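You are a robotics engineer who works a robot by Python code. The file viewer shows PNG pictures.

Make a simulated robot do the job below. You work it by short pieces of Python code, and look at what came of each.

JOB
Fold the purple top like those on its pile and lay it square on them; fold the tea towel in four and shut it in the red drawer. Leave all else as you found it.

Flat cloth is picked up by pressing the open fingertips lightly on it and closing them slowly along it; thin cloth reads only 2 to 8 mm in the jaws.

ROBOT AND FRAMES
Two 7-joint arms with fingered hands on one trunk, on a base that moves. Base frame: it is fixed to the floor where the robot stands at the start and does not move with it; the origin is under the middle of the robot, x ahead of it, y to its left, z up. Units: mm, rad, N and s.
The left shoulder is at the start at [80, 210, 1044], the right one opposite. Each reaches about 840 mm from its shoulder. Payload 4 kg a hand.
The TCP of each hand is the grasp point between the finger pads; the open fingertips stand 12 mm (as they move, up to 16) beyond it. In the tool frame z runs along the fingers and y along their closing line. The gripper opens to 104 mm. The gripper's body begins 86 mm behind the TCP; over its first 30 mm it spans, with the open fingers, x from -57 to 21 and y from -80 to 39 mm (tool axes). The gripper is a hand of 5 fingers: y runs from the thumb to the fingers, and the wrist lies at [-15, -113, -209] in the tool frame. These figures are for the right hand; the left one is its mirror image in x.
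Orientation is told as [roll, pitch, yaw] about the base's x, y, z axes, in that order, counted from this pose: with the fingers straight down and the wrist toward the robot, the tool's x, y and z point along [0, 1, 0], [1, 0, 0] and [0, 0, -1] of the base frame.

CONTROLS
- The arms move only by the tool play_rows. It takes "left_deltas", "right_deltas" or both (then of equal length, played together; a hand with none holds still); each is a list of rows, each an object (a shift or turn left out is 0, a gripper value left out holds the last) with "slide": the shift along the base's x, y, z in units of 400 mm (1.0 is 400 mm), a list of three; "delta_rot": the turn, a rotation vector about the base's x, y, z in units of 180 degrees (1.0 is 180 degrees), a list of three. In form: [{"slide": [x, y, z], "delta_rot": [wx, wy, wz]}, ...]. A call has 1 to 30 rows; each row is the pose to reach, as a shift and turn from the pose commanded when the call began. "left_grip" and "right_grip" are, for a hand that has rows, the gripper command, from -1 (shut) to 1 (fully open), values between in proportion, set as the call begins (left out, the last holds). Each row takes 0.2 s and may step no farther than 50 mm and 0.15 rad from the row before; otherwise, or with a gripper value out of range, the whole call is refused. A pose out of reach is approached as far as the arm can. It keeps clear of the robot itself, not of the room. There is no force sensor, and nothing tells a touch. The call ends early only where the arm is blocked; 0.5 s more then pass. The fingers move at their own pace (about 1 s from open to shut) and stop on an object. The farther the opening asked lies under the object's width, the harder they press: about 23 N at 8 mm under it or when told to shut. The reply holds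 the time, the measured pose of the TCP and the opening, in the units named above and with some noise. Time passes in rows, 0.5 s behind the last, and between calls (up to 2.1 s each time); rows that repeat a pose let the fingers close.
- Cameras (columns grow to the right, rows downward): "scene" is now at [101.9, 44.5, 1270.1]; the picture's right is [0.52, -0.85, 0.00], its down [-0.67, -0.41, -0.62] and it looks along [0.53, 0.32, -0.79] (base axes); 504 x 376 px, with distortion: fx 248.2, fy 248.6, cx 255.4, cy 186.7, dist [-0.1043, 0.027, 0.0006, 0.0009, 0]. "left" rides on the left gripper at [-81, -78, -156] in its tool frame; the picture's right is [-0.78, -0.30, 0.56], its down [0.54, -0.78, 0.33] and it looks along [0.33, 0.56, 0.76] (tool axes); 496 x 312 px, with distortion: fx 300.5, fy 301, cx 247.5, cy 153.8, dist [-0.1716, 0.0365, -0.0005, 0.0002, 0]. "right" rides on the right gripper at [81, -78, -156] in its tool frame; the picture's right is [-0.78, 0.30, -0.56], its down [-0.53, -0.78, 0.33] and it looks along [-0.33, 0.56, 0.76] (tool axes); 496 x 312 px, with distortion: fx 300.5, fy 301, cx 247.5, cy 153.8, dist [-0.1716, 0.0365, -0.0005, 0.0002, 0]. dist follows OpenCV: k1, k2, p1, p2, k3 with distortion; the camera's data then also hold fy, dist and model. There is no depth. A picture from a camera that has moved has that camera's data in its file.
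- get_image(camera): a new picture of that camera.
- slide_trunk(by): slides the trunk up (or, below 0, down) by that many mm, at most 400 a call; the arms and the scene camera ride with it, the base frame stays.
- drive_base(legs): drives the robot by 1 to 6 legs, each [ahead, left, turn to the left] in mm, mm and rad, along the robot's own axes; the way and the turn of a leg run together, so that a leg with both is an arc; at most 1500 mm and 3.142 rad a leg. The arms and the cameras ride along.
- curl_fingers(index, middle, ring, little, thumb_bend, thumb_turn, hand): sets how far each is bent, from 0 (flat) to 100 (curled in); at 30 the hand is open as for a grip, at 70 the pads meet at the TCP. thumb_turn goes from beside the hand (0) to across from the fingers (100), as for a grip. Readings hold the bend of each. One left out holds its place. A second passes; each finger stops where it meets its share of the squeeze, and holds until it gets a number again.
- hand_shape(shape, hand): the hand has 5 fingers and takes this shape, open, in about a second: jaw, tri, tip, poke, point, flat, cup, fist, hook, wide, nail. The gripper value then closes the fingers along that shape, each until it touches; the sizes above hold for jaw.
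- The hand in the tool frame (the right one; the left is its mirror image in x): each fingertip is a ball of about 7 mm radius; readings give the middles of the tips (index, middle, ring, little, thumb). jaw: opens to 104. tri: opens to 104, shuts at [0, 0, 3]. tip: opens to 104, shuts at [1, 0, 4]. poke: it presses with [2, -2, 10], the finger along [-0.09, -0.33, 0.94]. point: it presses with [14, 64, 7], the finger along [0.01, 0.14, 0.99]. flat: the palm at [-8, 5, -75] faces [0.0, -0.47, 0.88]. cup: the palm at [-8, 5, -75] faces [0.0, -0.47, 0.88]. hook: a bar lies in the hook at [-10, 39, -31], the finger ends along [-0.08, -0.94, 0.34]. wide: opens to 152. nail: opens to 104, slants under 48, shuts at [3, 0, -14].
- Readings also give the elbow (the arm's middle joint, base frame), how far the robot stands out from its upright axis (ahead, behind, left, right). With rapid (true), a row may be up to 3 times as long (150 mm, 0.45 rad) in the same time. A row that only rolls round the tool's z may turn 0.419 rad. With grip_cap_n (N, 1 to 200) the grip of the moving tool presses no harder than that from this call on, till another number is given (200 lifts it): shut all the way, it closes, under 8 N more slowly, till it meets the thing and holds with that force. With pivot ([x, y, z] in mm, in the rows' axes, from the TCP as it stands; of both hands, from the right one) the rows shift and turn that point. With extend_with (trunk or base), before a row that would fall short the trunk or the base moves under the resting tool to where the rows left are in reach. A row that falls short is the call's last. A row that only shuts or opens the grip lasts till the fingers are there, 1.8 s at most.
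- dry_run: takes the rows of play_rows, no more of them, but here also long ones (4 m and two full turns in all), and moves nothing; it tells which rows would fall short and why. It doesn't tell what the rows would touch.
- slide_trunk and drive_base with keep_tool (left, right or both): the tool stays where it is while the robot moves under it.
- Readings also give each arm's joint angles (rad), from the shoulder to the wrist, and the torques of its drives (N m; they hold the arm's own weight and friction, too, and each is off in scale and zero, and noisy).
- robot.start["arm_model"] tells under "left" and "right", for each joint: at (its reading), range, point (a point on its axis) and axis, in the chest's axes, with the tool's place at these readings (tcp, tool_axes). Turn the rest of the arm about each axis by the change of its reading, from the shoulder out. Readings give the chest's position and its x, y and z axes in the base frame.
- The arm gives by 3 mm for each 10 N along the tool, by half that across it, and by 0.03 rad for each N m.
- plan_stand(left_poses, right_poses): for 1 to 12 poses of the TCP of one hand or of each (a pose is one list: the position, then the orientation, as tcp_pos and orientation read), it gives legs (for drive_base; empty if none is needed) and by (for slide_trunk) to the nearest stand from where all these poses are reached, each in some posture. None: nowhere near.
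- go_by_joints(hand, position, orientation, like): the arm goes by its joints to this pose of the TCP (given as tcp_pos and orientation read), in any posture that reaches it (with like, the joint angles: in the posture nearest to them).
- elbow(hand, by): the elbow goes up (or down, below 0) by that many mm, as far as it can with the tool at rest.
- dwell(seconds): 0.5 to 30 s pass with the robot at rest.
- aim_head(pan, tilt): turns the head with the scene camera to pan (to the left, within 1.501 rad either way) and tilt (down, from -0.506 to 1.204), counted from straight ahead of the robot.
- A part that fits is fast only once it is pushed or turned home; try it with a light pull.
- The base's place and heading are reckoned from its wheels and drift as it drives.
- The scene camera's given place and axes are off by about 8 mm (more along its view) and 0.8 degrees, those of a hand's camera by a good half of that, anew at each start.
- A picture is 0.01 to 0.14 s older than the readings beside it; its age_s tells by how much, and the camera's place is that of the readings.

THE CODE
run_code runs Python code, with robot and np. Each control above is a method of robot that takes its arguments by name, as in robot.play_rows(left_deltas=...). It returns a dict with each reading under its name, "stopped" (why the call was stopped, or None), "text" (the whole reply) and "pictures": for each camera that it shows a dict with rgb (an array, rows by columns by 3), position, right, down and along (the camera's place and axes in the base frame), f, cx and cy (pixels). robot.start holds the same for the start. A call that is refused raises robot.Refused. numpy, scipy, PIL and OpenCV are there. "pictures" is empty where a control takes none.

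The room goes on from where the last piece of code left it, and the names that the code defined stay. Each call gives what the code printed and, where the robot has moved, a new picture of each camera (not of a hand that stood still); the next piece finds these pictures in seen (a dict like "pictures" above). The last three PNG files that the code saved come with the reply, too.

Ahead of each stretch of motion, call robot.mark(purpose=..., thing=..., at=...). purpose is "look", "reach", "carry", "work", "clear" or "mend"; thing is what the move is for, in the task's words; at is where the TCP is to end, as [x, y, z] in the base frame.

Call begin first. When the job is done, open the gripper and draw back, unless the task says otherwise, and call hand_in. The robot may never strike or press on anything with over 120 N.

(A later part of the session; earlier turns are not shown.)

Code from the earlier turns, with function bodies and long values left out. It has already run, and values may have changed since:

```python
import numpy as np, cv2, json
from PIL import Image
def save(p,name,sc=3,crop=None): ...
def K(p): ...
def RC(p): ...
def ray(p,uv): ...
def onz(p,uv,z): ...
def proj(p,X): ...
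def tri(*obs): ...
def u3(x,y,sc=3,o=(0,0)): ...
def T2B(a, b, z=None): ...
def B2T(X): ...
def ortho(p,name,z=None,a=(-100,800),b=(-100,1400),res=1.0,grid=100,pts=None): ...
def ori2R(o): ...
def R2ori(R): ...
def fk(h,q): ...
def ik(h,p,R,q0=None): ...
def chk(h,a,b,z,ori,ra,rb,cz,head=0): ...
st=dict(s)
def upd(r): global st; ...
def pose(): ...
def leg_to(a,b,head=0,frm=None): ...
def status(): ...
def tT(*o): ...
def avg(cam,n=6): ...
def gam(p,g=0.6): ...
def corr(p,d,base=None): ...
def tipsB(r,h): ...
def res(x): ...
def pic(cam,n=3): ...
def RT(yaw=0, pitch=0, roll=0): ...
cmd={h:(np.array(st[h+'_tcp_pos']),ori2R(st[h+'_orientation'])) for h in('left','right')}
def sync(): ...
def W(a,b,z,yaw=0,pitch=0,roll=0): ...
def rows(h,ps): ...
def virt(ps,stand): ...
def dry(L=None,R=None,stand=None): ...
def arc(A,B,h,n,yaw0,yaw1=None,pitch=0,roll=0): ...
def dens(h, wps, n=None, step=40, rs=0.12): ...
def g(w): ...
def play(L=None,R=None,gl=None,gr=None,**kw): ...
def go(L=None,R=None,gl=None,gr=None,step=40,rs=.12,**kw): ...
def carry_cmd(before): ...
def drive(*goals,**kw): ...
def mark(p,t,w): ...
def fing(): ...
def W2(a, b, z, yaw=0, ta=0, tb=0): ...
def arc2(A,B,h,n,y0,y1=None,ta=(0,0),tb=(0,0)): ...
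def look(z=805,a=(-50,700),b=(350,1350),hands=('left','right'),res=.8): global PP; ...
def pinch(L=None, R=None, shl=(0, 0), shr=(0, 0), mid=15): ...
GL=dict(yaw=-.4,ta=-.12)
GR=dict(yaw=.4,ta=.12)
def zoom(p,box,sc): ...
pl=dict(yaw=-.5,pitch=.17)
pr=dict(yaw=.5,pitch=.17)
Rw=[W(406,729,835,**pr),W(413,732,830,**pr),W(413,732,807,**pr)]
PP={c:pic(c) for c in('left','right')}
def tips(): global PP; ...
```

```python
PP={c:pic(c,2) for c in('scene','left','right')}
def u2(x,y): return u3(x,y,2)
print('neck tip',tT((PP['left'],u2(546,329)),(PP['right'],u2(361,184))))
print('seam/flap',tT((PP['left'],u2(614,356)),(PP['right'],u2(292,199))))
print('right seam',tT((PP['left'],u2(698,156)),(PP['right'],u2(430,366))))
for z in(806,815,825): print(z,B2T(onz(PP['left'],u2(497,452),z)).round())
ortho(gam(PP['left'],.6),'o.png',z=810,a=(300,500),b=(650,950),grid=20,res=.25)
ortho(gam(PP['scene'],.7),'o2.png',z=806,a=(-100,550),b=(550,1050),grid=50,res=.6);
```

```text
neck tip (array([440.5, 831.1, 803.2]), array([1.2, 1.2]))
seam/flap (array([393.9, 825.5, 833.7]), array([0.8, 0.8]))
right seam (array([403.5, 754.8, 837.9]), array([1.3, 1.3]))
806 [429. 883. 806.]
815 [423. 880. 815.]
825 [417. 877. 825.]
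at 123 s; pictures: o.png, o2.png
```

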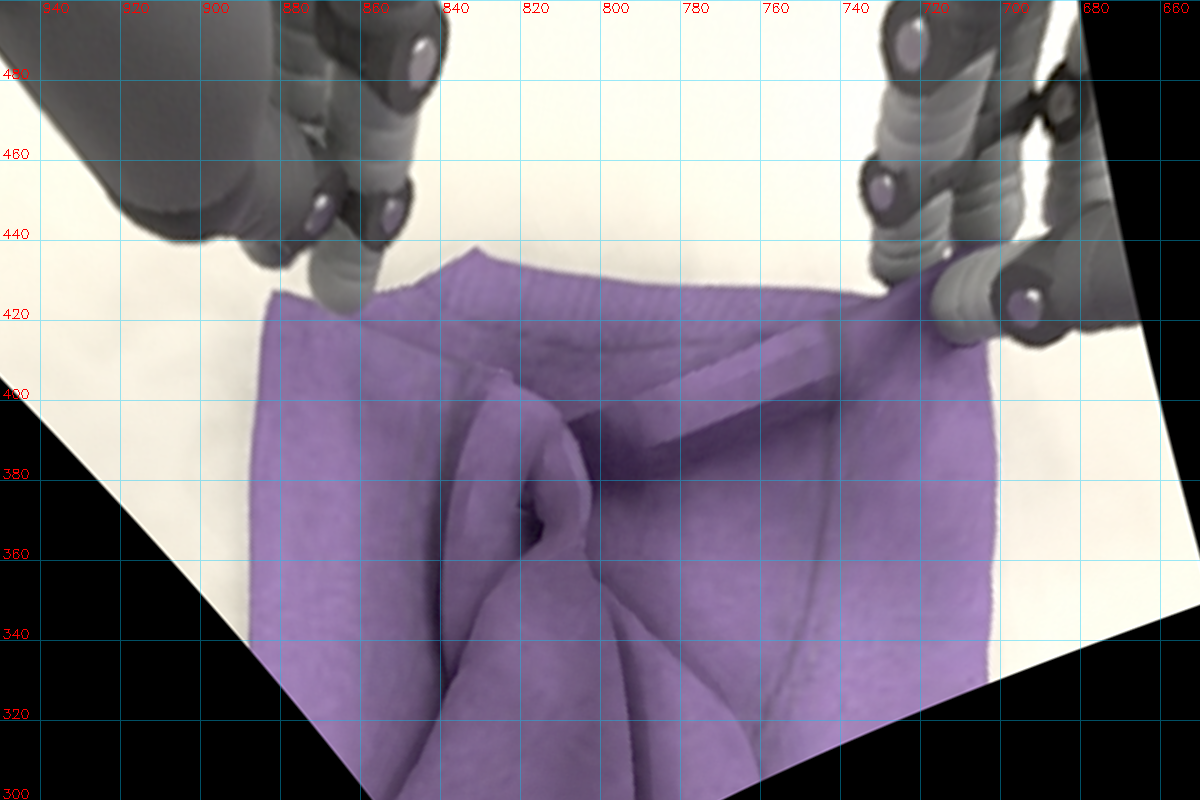

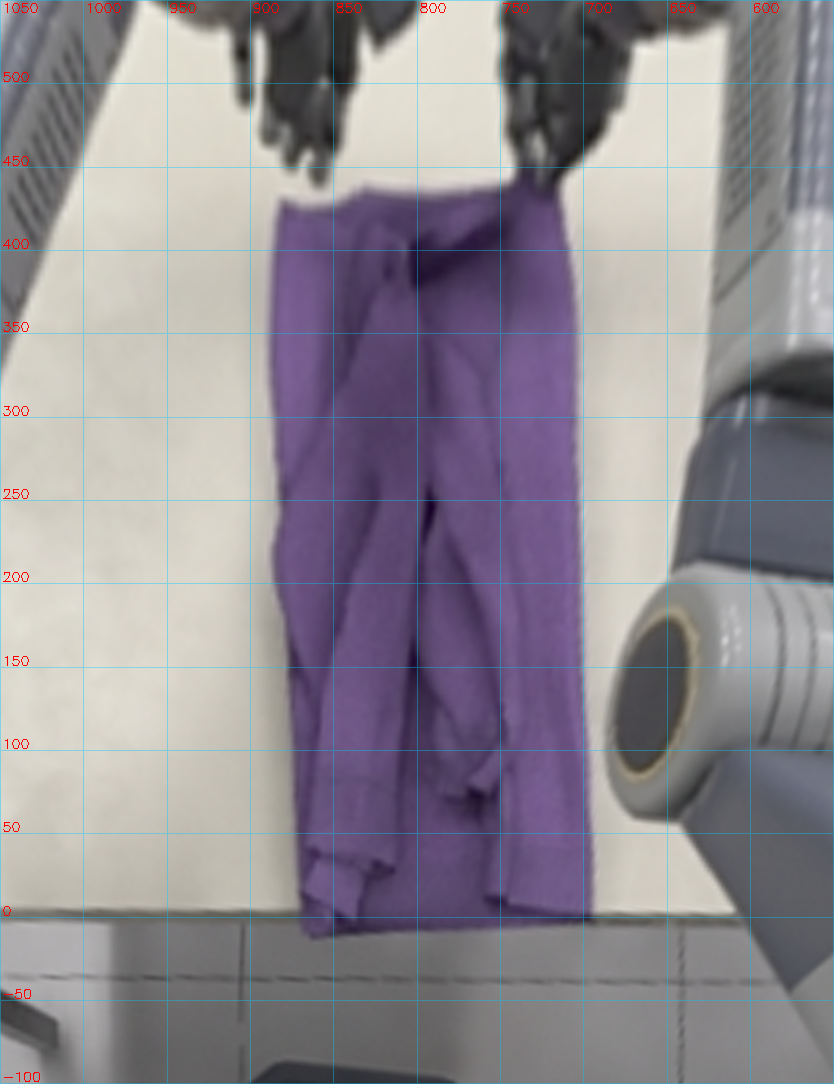

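```python
Lw=[W(412,866,838,yaw=-.35,pitch=.1),W(412,866,822,yaw=-.3,pitch=.115),W(412,866,807,yaw=-.3,pitch=.115)]
Rw=[W(405,730,850,yaw=.62,pitch=.05)]
b=dens('left',Lw,7,10);a=dens('right',Rw,7);t=dry(b,a);print(t[:200]);assert t.startswith('every')
mark('mend','purple top',Lw[-1])
play(b,a,gl=38);fing()
play([W(408,867,807,yaw=-.3,pitch=.15),W(406,868,807,yaw=-.3,pitch=.16)],gl=26);fing()
play([W(403,869,807,yaw=-.3,pitch=.2),W(401,870,807,yaw=-.3,pitch=.22)],gl=14);fing()
play([W(398,870,807,yaw=-.3,pitch=.22)]*3,gl=0);fing();tips()
```

```text
every row is in reach
left fingertips at the last pose, as now bent (base frame): [[698.0, 1013.0, 807.0], [700.0, 1030.0, 806.0], [703.0, 1046.0, 808.0], [706.0, 1062.0, 819.0], [712.0, 1020.0, 812.0
OFF left 8.3
time: 126.9
left_tcp_pos: [702.5, 1018.6, 814.5]
left_orientation: [-0.001, 0.107, -0.009]
left_width: 38.6
left_shape: jaw
left_bend: [58.0, 56.0, 55.0, 56.0, 54.0, 100.0]
left_fingertips: [[-6.0, 22.7, 2.8], [11.0, 25.9, 2.4], [28.4, 26.7, 0.8], [41.9, 27.7, -12.4], [0.2, -27.4, 3.3]]
left_joint angles: [0.033, 0.958, -0.595, 0.738, 0.387, -1.065, 0.176]
left_joint torques: [-0.1, 9.41, 1.04, 2.88, -0.01, -0.24, -0.2]
left_elbow: [310.8, 1094.0, 1010.4]
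right_tcp_pos: [731.4, 884.9, 850.2]
right_orientation: [-0.002, 0.053, 0.908]
right_width: 5.2
right_shape: jaw
right_bend: [66.0, 67.0, 71
left 38.6 [[434.0, 852.0, 809.0], [443.0, 867.0, 809.0], [449.0, 883.0, 811.0], [455.0, 896.0, 824.0], [389.0, 872.0, 814.0]] dz 7.5 tq [-0.1, 9.41, 1.04, 2.88, -0.01, -0.24, -0.2]
right 5.2 [[410.0, 741.0, 846.0], [419.0, 724.0, 845.0], [423.0, 708.0, 849.0], [434.0, 698.0, 862.0], [399.0, 728.0, 849.0]] dz 0.2 tq [0.0, 15.49, -0.99, 5.05, 0.41, 0.76, 0.12]
left 25.8 [[418.0, 857.0, 807.0], [425.0, 872.0, 807.0], [431.0, 888.0, 807.0], [440.0, 900.0, 820.0], [403.0, 865.0, 813.0]] dz 3.4 tq [-0.38, 13.1, 1.55, 3.9, 0.03, -0.02, -0.2]
right 5.2 [[410.0, 741.0, 845.0], [419.0, 724.0, 845.0], [424.0, 708.0, 849.0], [434.0, 698.0, 862.0], [400.0, 728.0, 849.0]] dz -0.3 tq [-0.05, 15.24, -1.14, 5.06, 0.42, 0.63, 0.13]
left 12.6 [[413.0, 859.0, 808.0], [415.0, 875.0, 810.0], [420.0, 892.0, 811.0], [430.0, 904.0, 823.0], [399.0, 867.0, 814.0]] dz 6.5 tq [-0.19, 9.93, 0.88, 2.61, 0.05, -0.79, -0.24]
right 5.2 [[410.0, 741.0, 846.0], [419.0, 724.0, 845.0], [424.0, 708.0, 849.0], [434.0, 698.0, 862.0], [400.0, 728.0, 849.0]] dz 0.0 tq [0.09, 15.37, -1.24, 5.53, 0.38, 0.67, 0.17]
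left 4.2 [[408.0, 858.0, 807.0], [409.0, 876.0, 809.0], [413.0, 893.0, 810.0], [424.0, 905.0, 823.0], [397.0, 868.0, 813.0]] dz 5.6 tq [-0.16, 9.97, 0.97, 2.64, 0.07, -0.38, -0.23]
right 5.2 [[410.0, 741.0, 846.0], [419.0, 724.0, 845.0], [423.0, 708.0, 849.0], [434.0, 698.0, 862.0], [399.0, 728.0, 849.0]] dz 0.2 tq [-0.07, 15.67, -1.12, 4.85, 0.41, 0.68, 0.05]
at 130 s; pictures: scene, right, left, a.png
```

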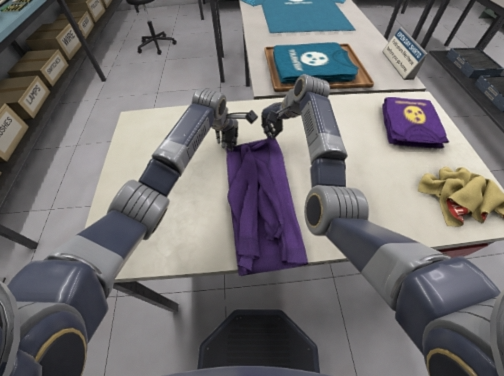

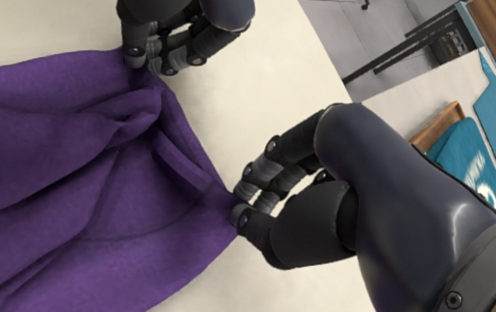

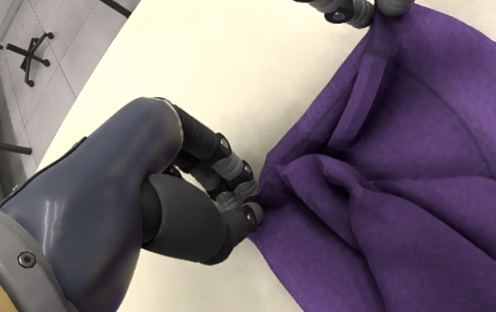

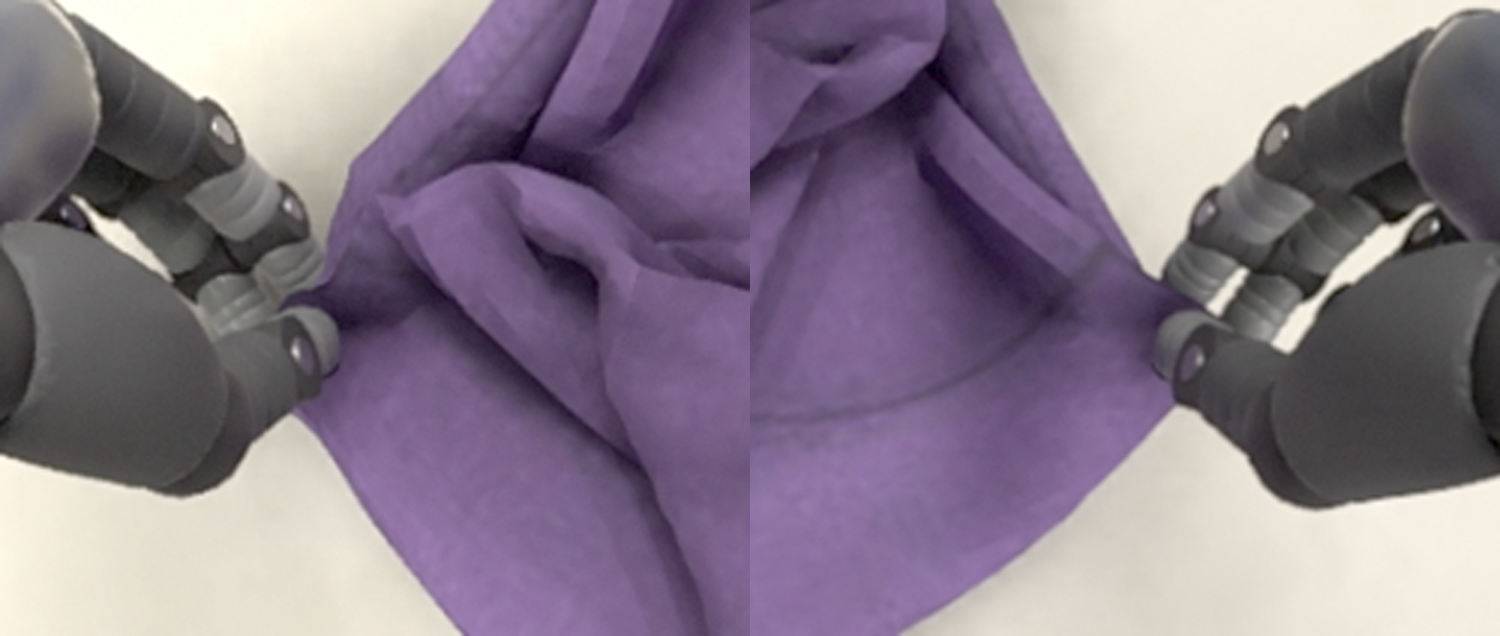

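```python
Lw=[W2(398,868,852,-.45,0,.05),W2(350,866,925,-.5,0,-.05),W2(280,865,970,-.5,0,-.2),W2(205,864,985,-.5,0,-.35)]
Rw=[W2(400,728,856,.55,0,.05),W2(352,724,925,.5,0,-.05),W2(282,722,970,.5,0,-.2),W2(207,721,985,.5,0,-.35)]
b=dens('left',Lw,14,25);a=dens('right',Rw,14,25);t=dry(b,a);print(t[:200]);assert t.startswith('every')
mark('work','purple top',W2(12,720,835))
play(b[:4],a[:4]);fing()
assert st['left_width']>1.5 and st['right_width']>1.5
play(b[4:],a[4:]);fing();look(a=(-100,650))
```

```text
every row is in reach
left fingertips at the last pose, as now bent (base frame): [[510.0, 949.0, 984.0], [508.0, 968.0, 987.0], [510.0, 985.0, 992.0], [510.0, 998.0, 1006.0], [497.0, 957.0, 983.0]]
r
left 2.6 [[392.0, 854.0, 882.0], [395.0, 872.0, 883.0], [403.0, 890.0, 886.0], [410.0, 901.0, 896.0], [383.0, 865.0, 885.0]] dz 0.9 tq [0.1, 14.88, 3.08, 5.69, 0.04, 0.79, -0.13]
right 5.2 [[375.0, 736.0, 901.0], [382.0, 718.0, 901.0], [385.0, 701.0, 904.0], [394.0, 690.0, 917.0], [363.0, 724.0, 904.0]] dz 0.6 tq [-0.25, 13.63, -1.4, 4.9, 0.31, 0.85, 0.12]
left 2.6 [[211.0, 852.0, 986.0], [214.0, 871.0, 989.0], [220.0, 888.0, 994.0], [224.0, 898.0, 1006.0], [201.0, 864.0, 987.0]] dz 3.3 tq [-0.27, 7.37, 2.25, 4.28, -0.3, 0.98, -0.08]
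right 4.3 [[216.0, 732.0, 982.0], [222.0, 713.0, 986.0], [225.0, 698.0, 989.0], [228.0, 686.0, 1005.0], [205.0, 720.0, 982.0]] dz -0.4 tq [0.43, 7.36, -1.15, 3.58, 0.24, 1.06, 0.1]
at 137 s; pictures: scene, right, left, o.png, l.png, r.png
```

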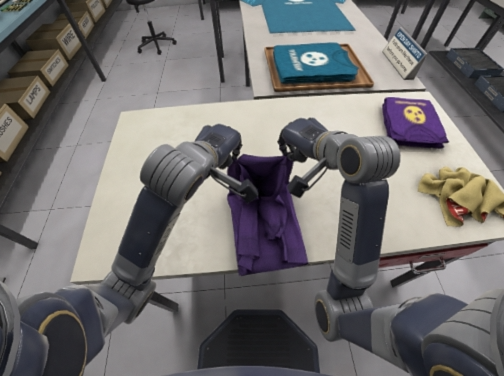

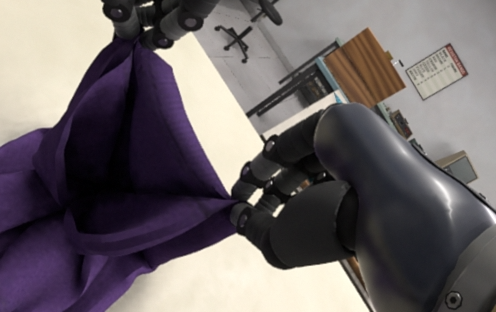

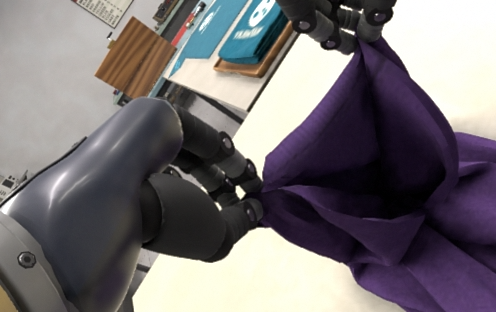

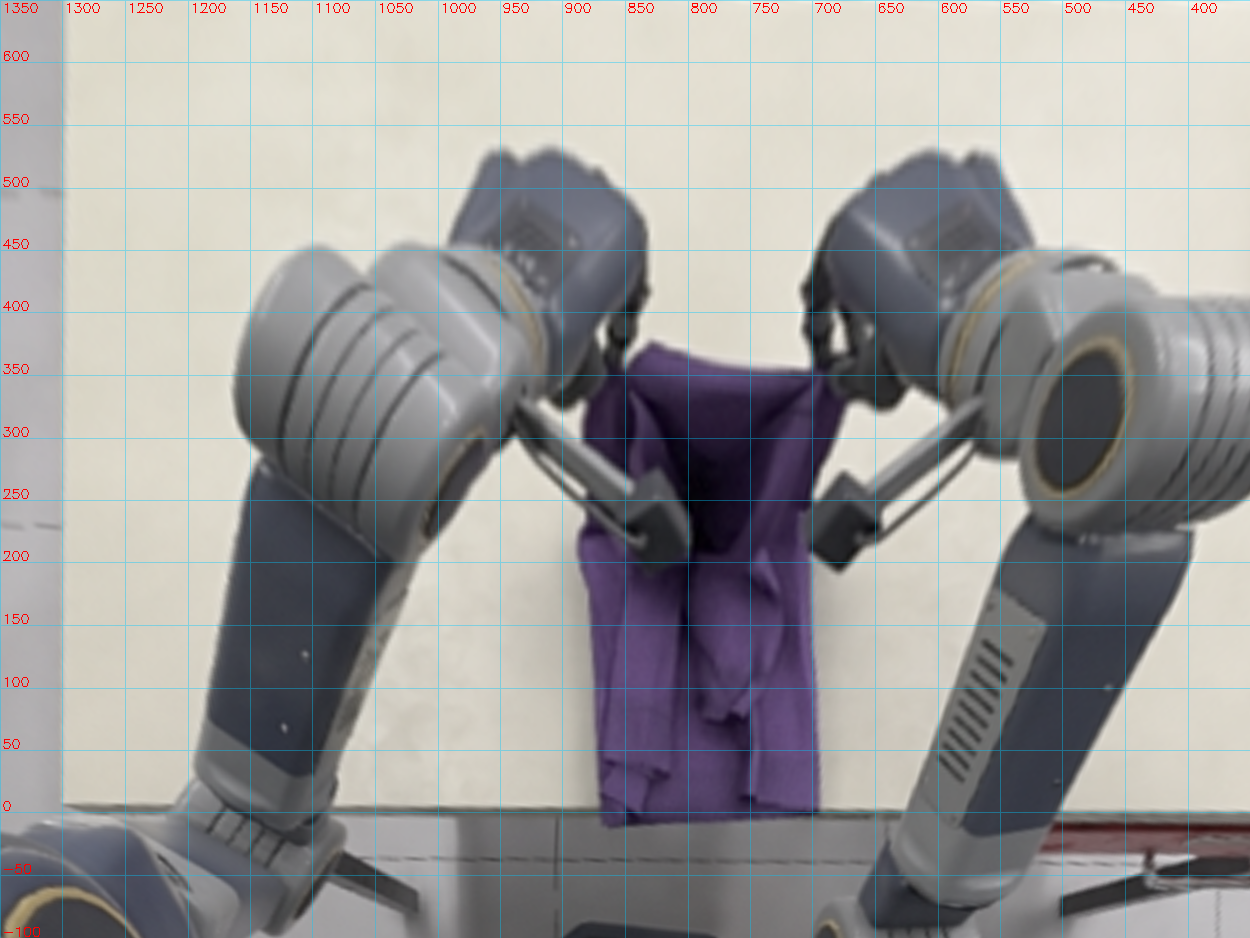

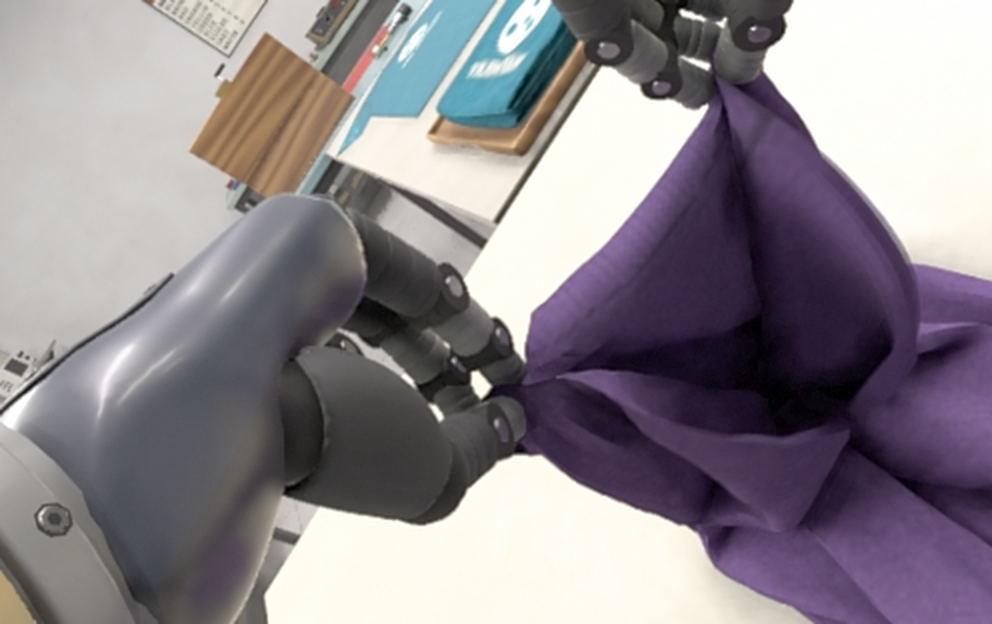

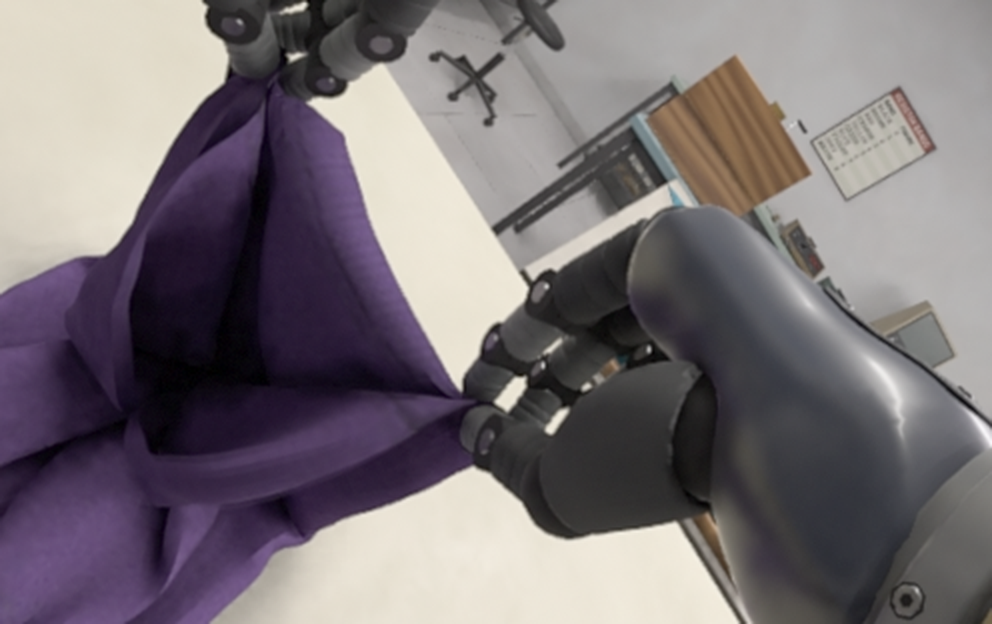

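```python
keep=dict(cmd)
drive((-440,785,0),keep_tool='both');status()
Lw=[W2(120,861,968,-.5,0,-.5),W2(52,858,912,-.5,0,-.65),W2(14,857,850,-.5,0,-.75)]
Rw=[W2(124,715,968,.5,0,-.5),W2(58,711,912,.5,0,-.65),W2(22,709,850,.5,0,-.75)]
b=dens('left',Lw,12,25);a=dens('right',Rw,12,25);t=dry(b,a);print(t[:300]);assert t.startswith('every')
play(b,a);fing();look(a=(-100,500),b=(500,1100),res=.6,z=820)
```

```text
t 142.4 robot [-443.263  782.11    -0.004] chest z 1194.0 out [690.0, 270.0, 347.0, 294.0]
left [201.6 863.6 989. ] [ 0.176 -0.313 -0.521] w 2.2 elb [-168. 1062.  982.] q [ 0.28  0.83 -0.66  1.5   0.4  -1.17 -0.04]
right [204.5 719.7 984.1] [-0.173 -0.304  0.529] w 0.0 elb [-190.  649.  962.] q [-0.38  0.75  0.29  1.47  0.04 -1.26 -0.49]
every row is in reach
left fingertips at the last pose, as now bent (base frame): [[330.0, 887.0, 849.0], [326.0, 906.0, 853.0], [325.0, 924.0, 859.0], [319.0, 934.0, 873.0], [318.0, 897.0, 846.0]]
right fingertips at the last pose, as now bent (base frame): [[373.0, 768.0, 850.0], [387.0, 755.0, 85
left 1.9 [[23.0, 846.0, 848.0], [23.0, 866.0, 852.0], [27.0, 883.0, 860.0], [25.0, 893.0, 872.0], [13.0, 859.0, 847.0]] dz -1.4 tq [0.39, 1.01, -0.64, 7.41, 0.16, 0.97, -0.04]
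right 0.0 [[27.0, 717.0, 851.0], [37.0, 702.0, 856.0], [32.0, 685.0, 860.0], [29.0, 672.0, 875.0], [24.0, 706.0, 855.0]] dz 1.1 tq [-0.63, 2.36, -0.33, 6.58, -0.14, 1.19, 0.1]
at 146 s; pictures: scene, right, left, o.png, l.png, r.png
```

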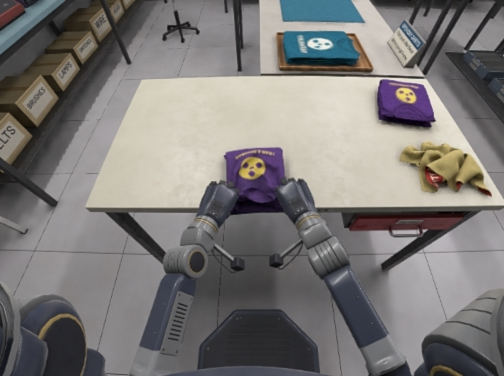

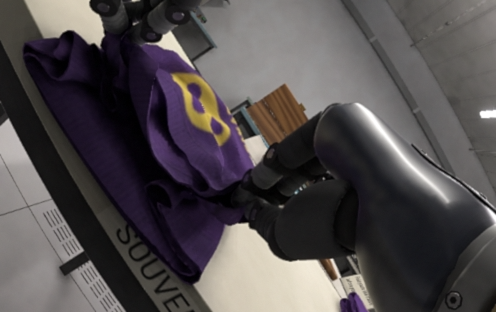

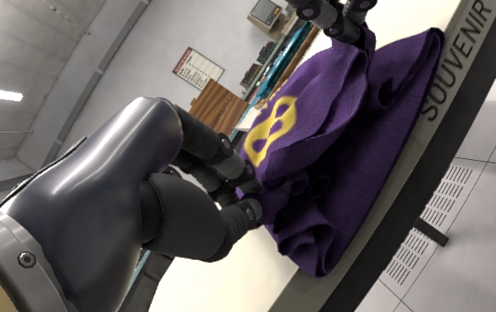

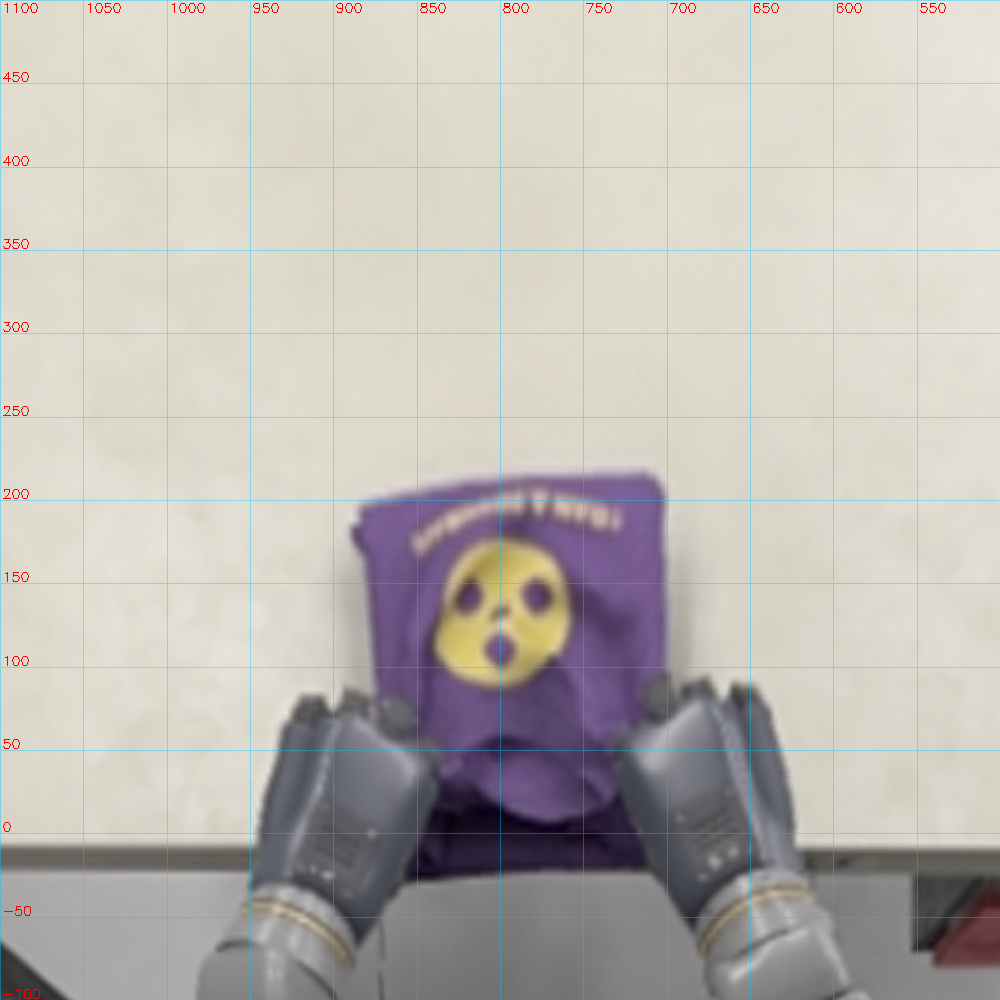

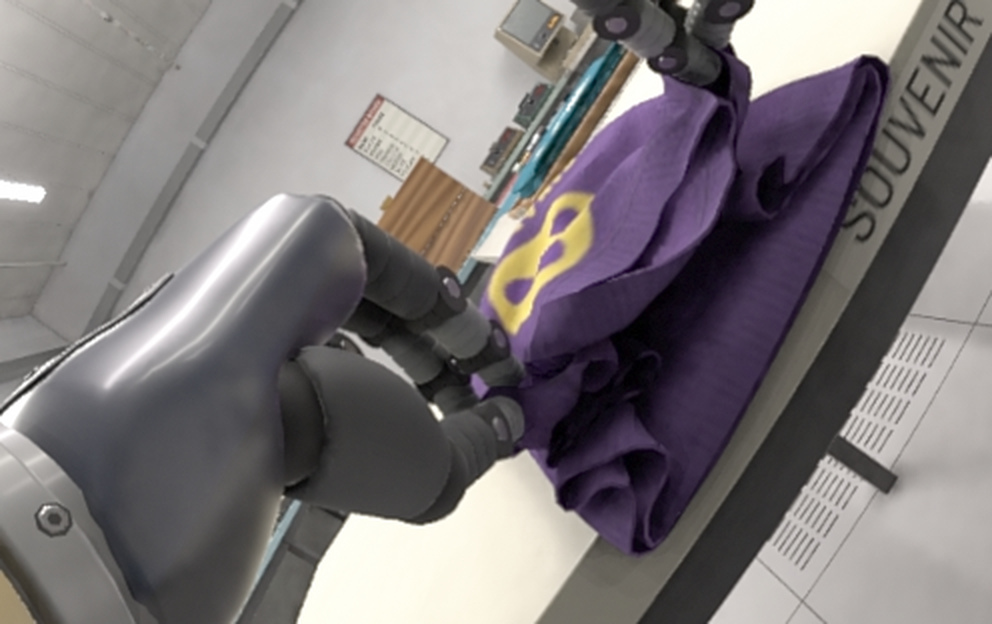

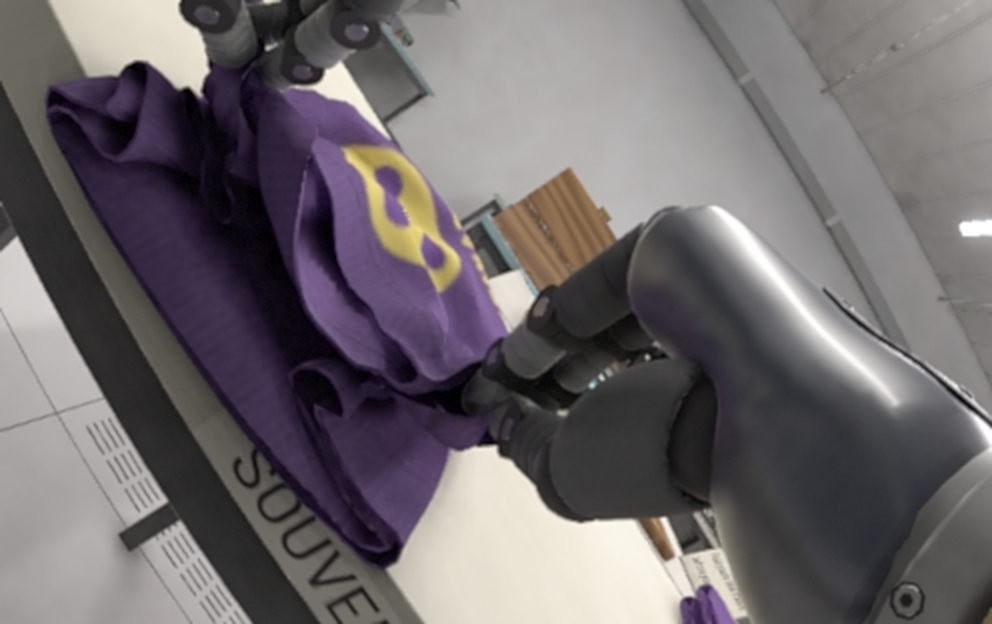

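```python
Lw=[W2(2,860,838,-.5,0,-.8),W2(0,861,828,-.5,0,-.8)]
Rw=[W2(8,705,836,.5,0,-.8),W2(6,703,824,.5,0,-.8)]
go(Lw,Rw,step=9)
play(gl=22,gr=22)
mark('clear','purple top',W2(-45,690,850))
go([W2(-22,868,842,-.5,0,-.8),W2(-50,880,850,-.5,0,-.8)],[W2(-16,696,838,.5,0,-.8),W2(-45,684,850,.5,0,-.8)],step=15)
fing();look(a=(-100,500),b=(500,1100),res=.6,z=820)
```

```text
left 23.5 [[-39.0, 867.0, 854.0], [-33.0, 881.0, 860.0], [-29.0, 897.0, 869.0], [-32.0, 909.0, 884.0], [-60.0, 890.0, 833.0]] dz -2.3 tq [0.44, -0.82, -0.07, 7.01, 0.04, 1.0, -0.12]
right 21.8 [[-36.0, 698.0, 857.0], [-30.0, 683.0, 863.0], [-26.0, 668.0, 872.0], [-29.0, 656.0, 888.0], [-57.0, 674.0, 837.0]] dz 1.0 tq [-0.12, -0.53, -1.24, 6.17, -0.09, 1.17, 0.17]
at 151 s; pictures: scene, right, left, o.png, l.png, r.png
```

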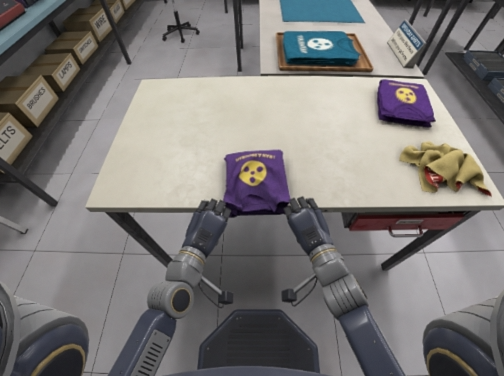

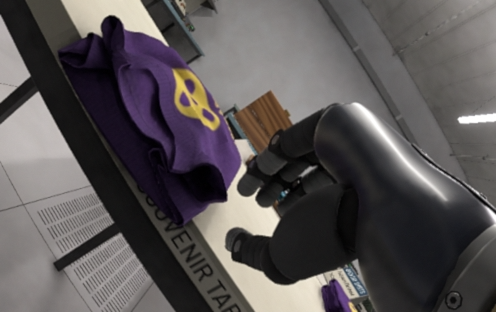

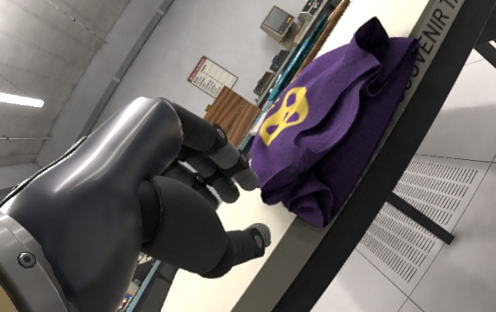

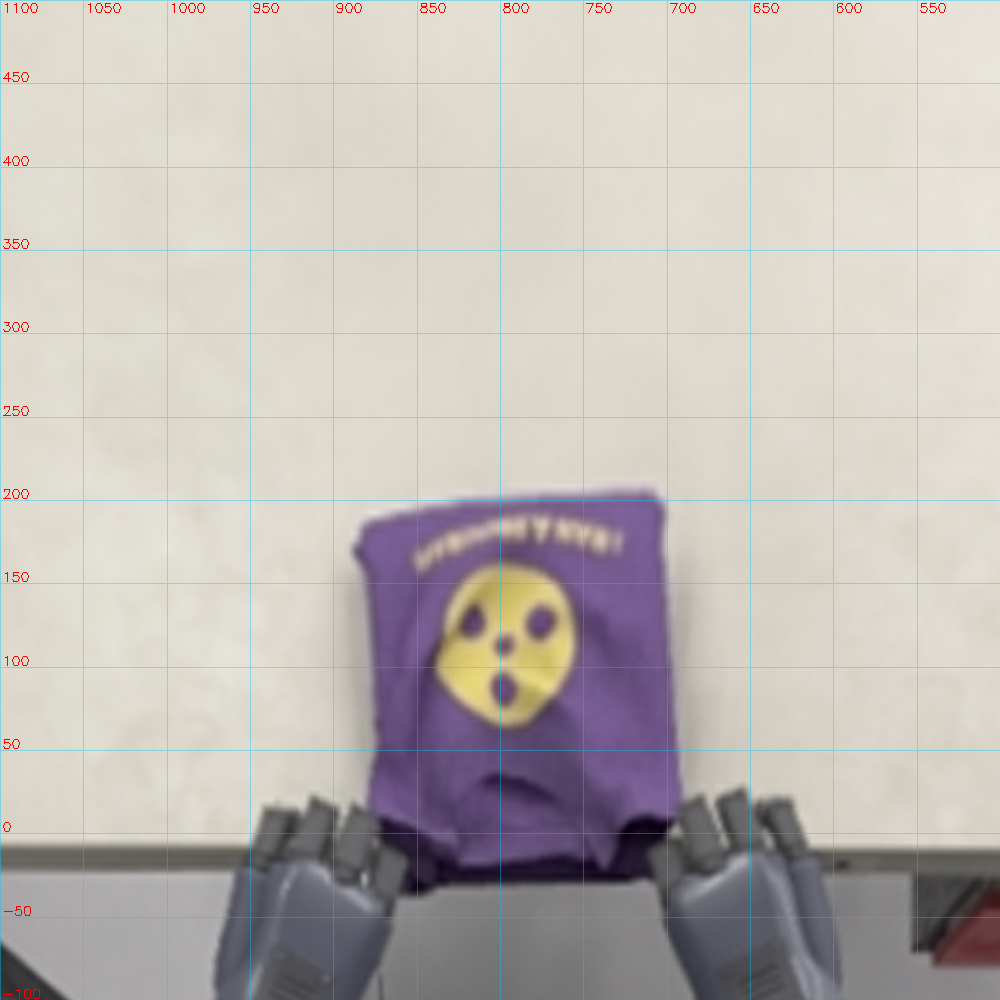

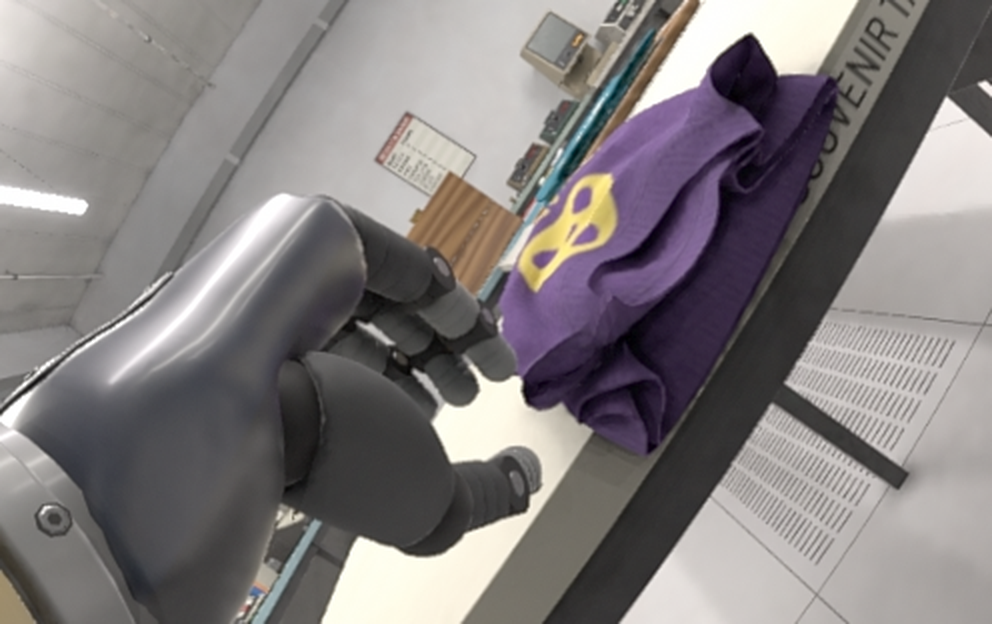

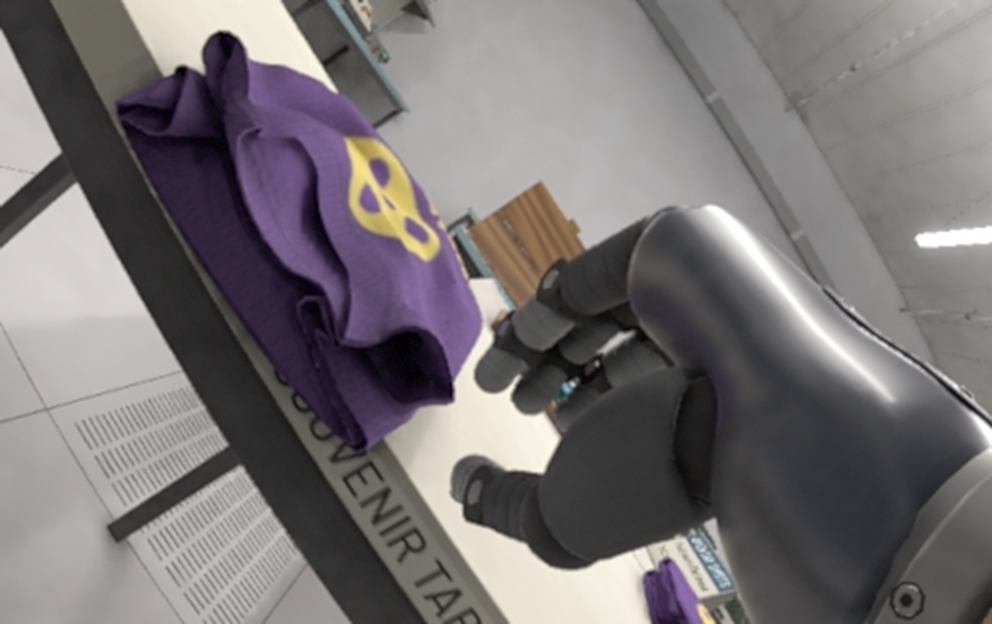

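```python
Lc,Rc=PP['left'],PP['right']
for n,l,r in [('hemR',(836,78),(360,450)),('hemL',(650,455),(118,103)),('shR',(750,34),(453,400)),('shL',(528,400),(220,33)),('neckR',(764,128),(335,345)),('neckL',(628,308),(260,128)),('logo',(553,240),(388,200))]:
    print(n,tT((Lc,u2(*l)),(Rc,u2(*r))))
for p,uv in [(Lc,(580,450)),(Lc,(475,610)),(Lc,(865,5)),(Rc,(390,450)),(Rc,(505,615)),(Rc,(105,5))]: print(B2T(onz(p,u2(*uv),800)).round())
ortho(gam(PP['scene'],.7),'o.png',z=835,a=(-50,700),b=(-50,500),grid=50,res=.6);
```

```text
hemR (array([-16.8, 697.9, 796.3]), array([1.3, 1.3]))
hemL (array([-19.8, 866.7, 783.7]), array([0.8, 0.8]))
shR (array([  4.1, 693. , 832.5]), array([1., 1.]))
shL (array([ -0.3, 876. , 831. ]), array([0.3, 0.3]))
neckR (array([-18.9, 736.1, 811.8]), array([1.8, 1.8]))
neckL (array([-13.4, 824.1, 824.2]), array([3.8, 3.8]))
logo (array([117.3, 801.7, 843.5]), array([3.3, 3.3]))
[  3. 883. 800.]
[ -3. 964. 800.]
[-11. 657. 800.]
[ -3. 690. 800.]
[ -1. 604. 800.]
[-20. 907. 800.]
at 151 s; pictures: o.png
```

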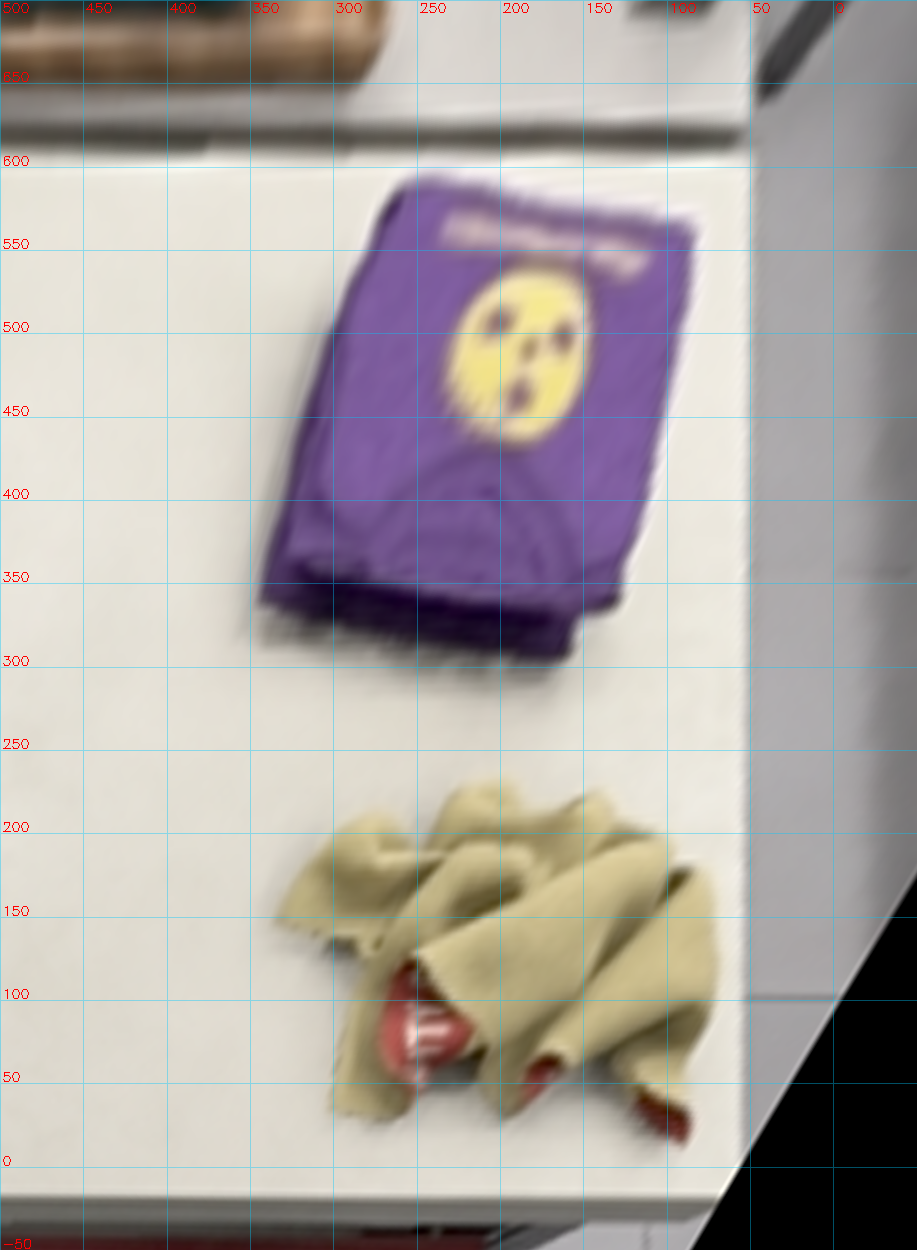

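```python
hl=dict(yaw=-.3,pitch=-1.1);hr=dict(yaw=.3,pitch=-1.1)
Lw=[W(-62,872,825,yaw=-.35,pitch=-1.0),W(-40,862,812,**hl),W(14,854,812,**hl),W(15,854,784,**hl)]
Rw=[W(-62,694,825,yaw=.35,pitch=-1.0),W(-40,706,812,**hr),W(14,715,812,**hr),W(15,715,782,**hr)]
b=dens('left',Lw,14,16);a=dens('right',Rw,14,16);t=dry(b,a);print(t[:600]);assert t.startswith('every')
mark('reach','purple top',Rw[-1])
play(b[:6],a[:6],gl=92,gr=92);fing()
play(b[6:],a[6:]);fing();look(a=(-100,500),b=(500,1100),res=.6,z=820)
```

```text
every row is in reach
left fingertips at the last pose, as now bent (base frame): [[334.0, 889.0, 797.0], [334.0, 906.0, 797.0], [331.0, 923.0, 798.0], [322.0, 938.0, 807.0], [317.0, 895.0, 764.0]]
right fingertips at the last pose, as now bent (base frame): [[368.0, 772.0, 797.0], [377.0, 758.0, 797.0], [384.0, 742.0, 800.0], [384.0, 725.0, 807.0], [356.0, 758.0, 764.0]]
left 93.1 [[-28.0, 852.0, 858.0], [-23.0, 869.0, 859.0], [-20.0, 885.0, 860.0], [-29.0, 905.0, 868.0], [-77.0, 875.0, 766.0]] dz -2.3 tq [0.42, -1.79, 1.51, 6.89, -0.29, 1.12, -0.15]
right 92.8 [[-29.0, 717.0, 862.0], [-23.0, 700.0, 863.0], [-21.0, 683.0, 865.0], [-31.0, 664.0, 873.0], [-77.0, 693.0, 770.0]] dz 1.7 tq [-0.23, -1.43, -1.17, 6.05, 0.05, 1.25, 0.09]
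left 93.6 [[42.0, 840.0, 829.0], [46.0, 857.0, 828.0], [48.0, 873.0, 829.0], [38.0, 892.0, 837.0], [-4.0, 860.0, 733.0]] dz -1.4 tq [0.32, -0.01, 0.99, 6.55, -0.14, 1.03, -0.15]
right 92.9 [[38.0, 730.0, 827.0], [44.0, 713.0, 828.0], [45.0, 696.0, 830.0], [35.0, 678.0, 837.0], [-7.0, 709.0, 733.0]] dz -0.1 tq [0.24, 1.65, -1.58, 5.42, 0.02, 1.31, 0.09]
at 154 s; pictures: scene, right, left, o.png, l.png, r.png
```

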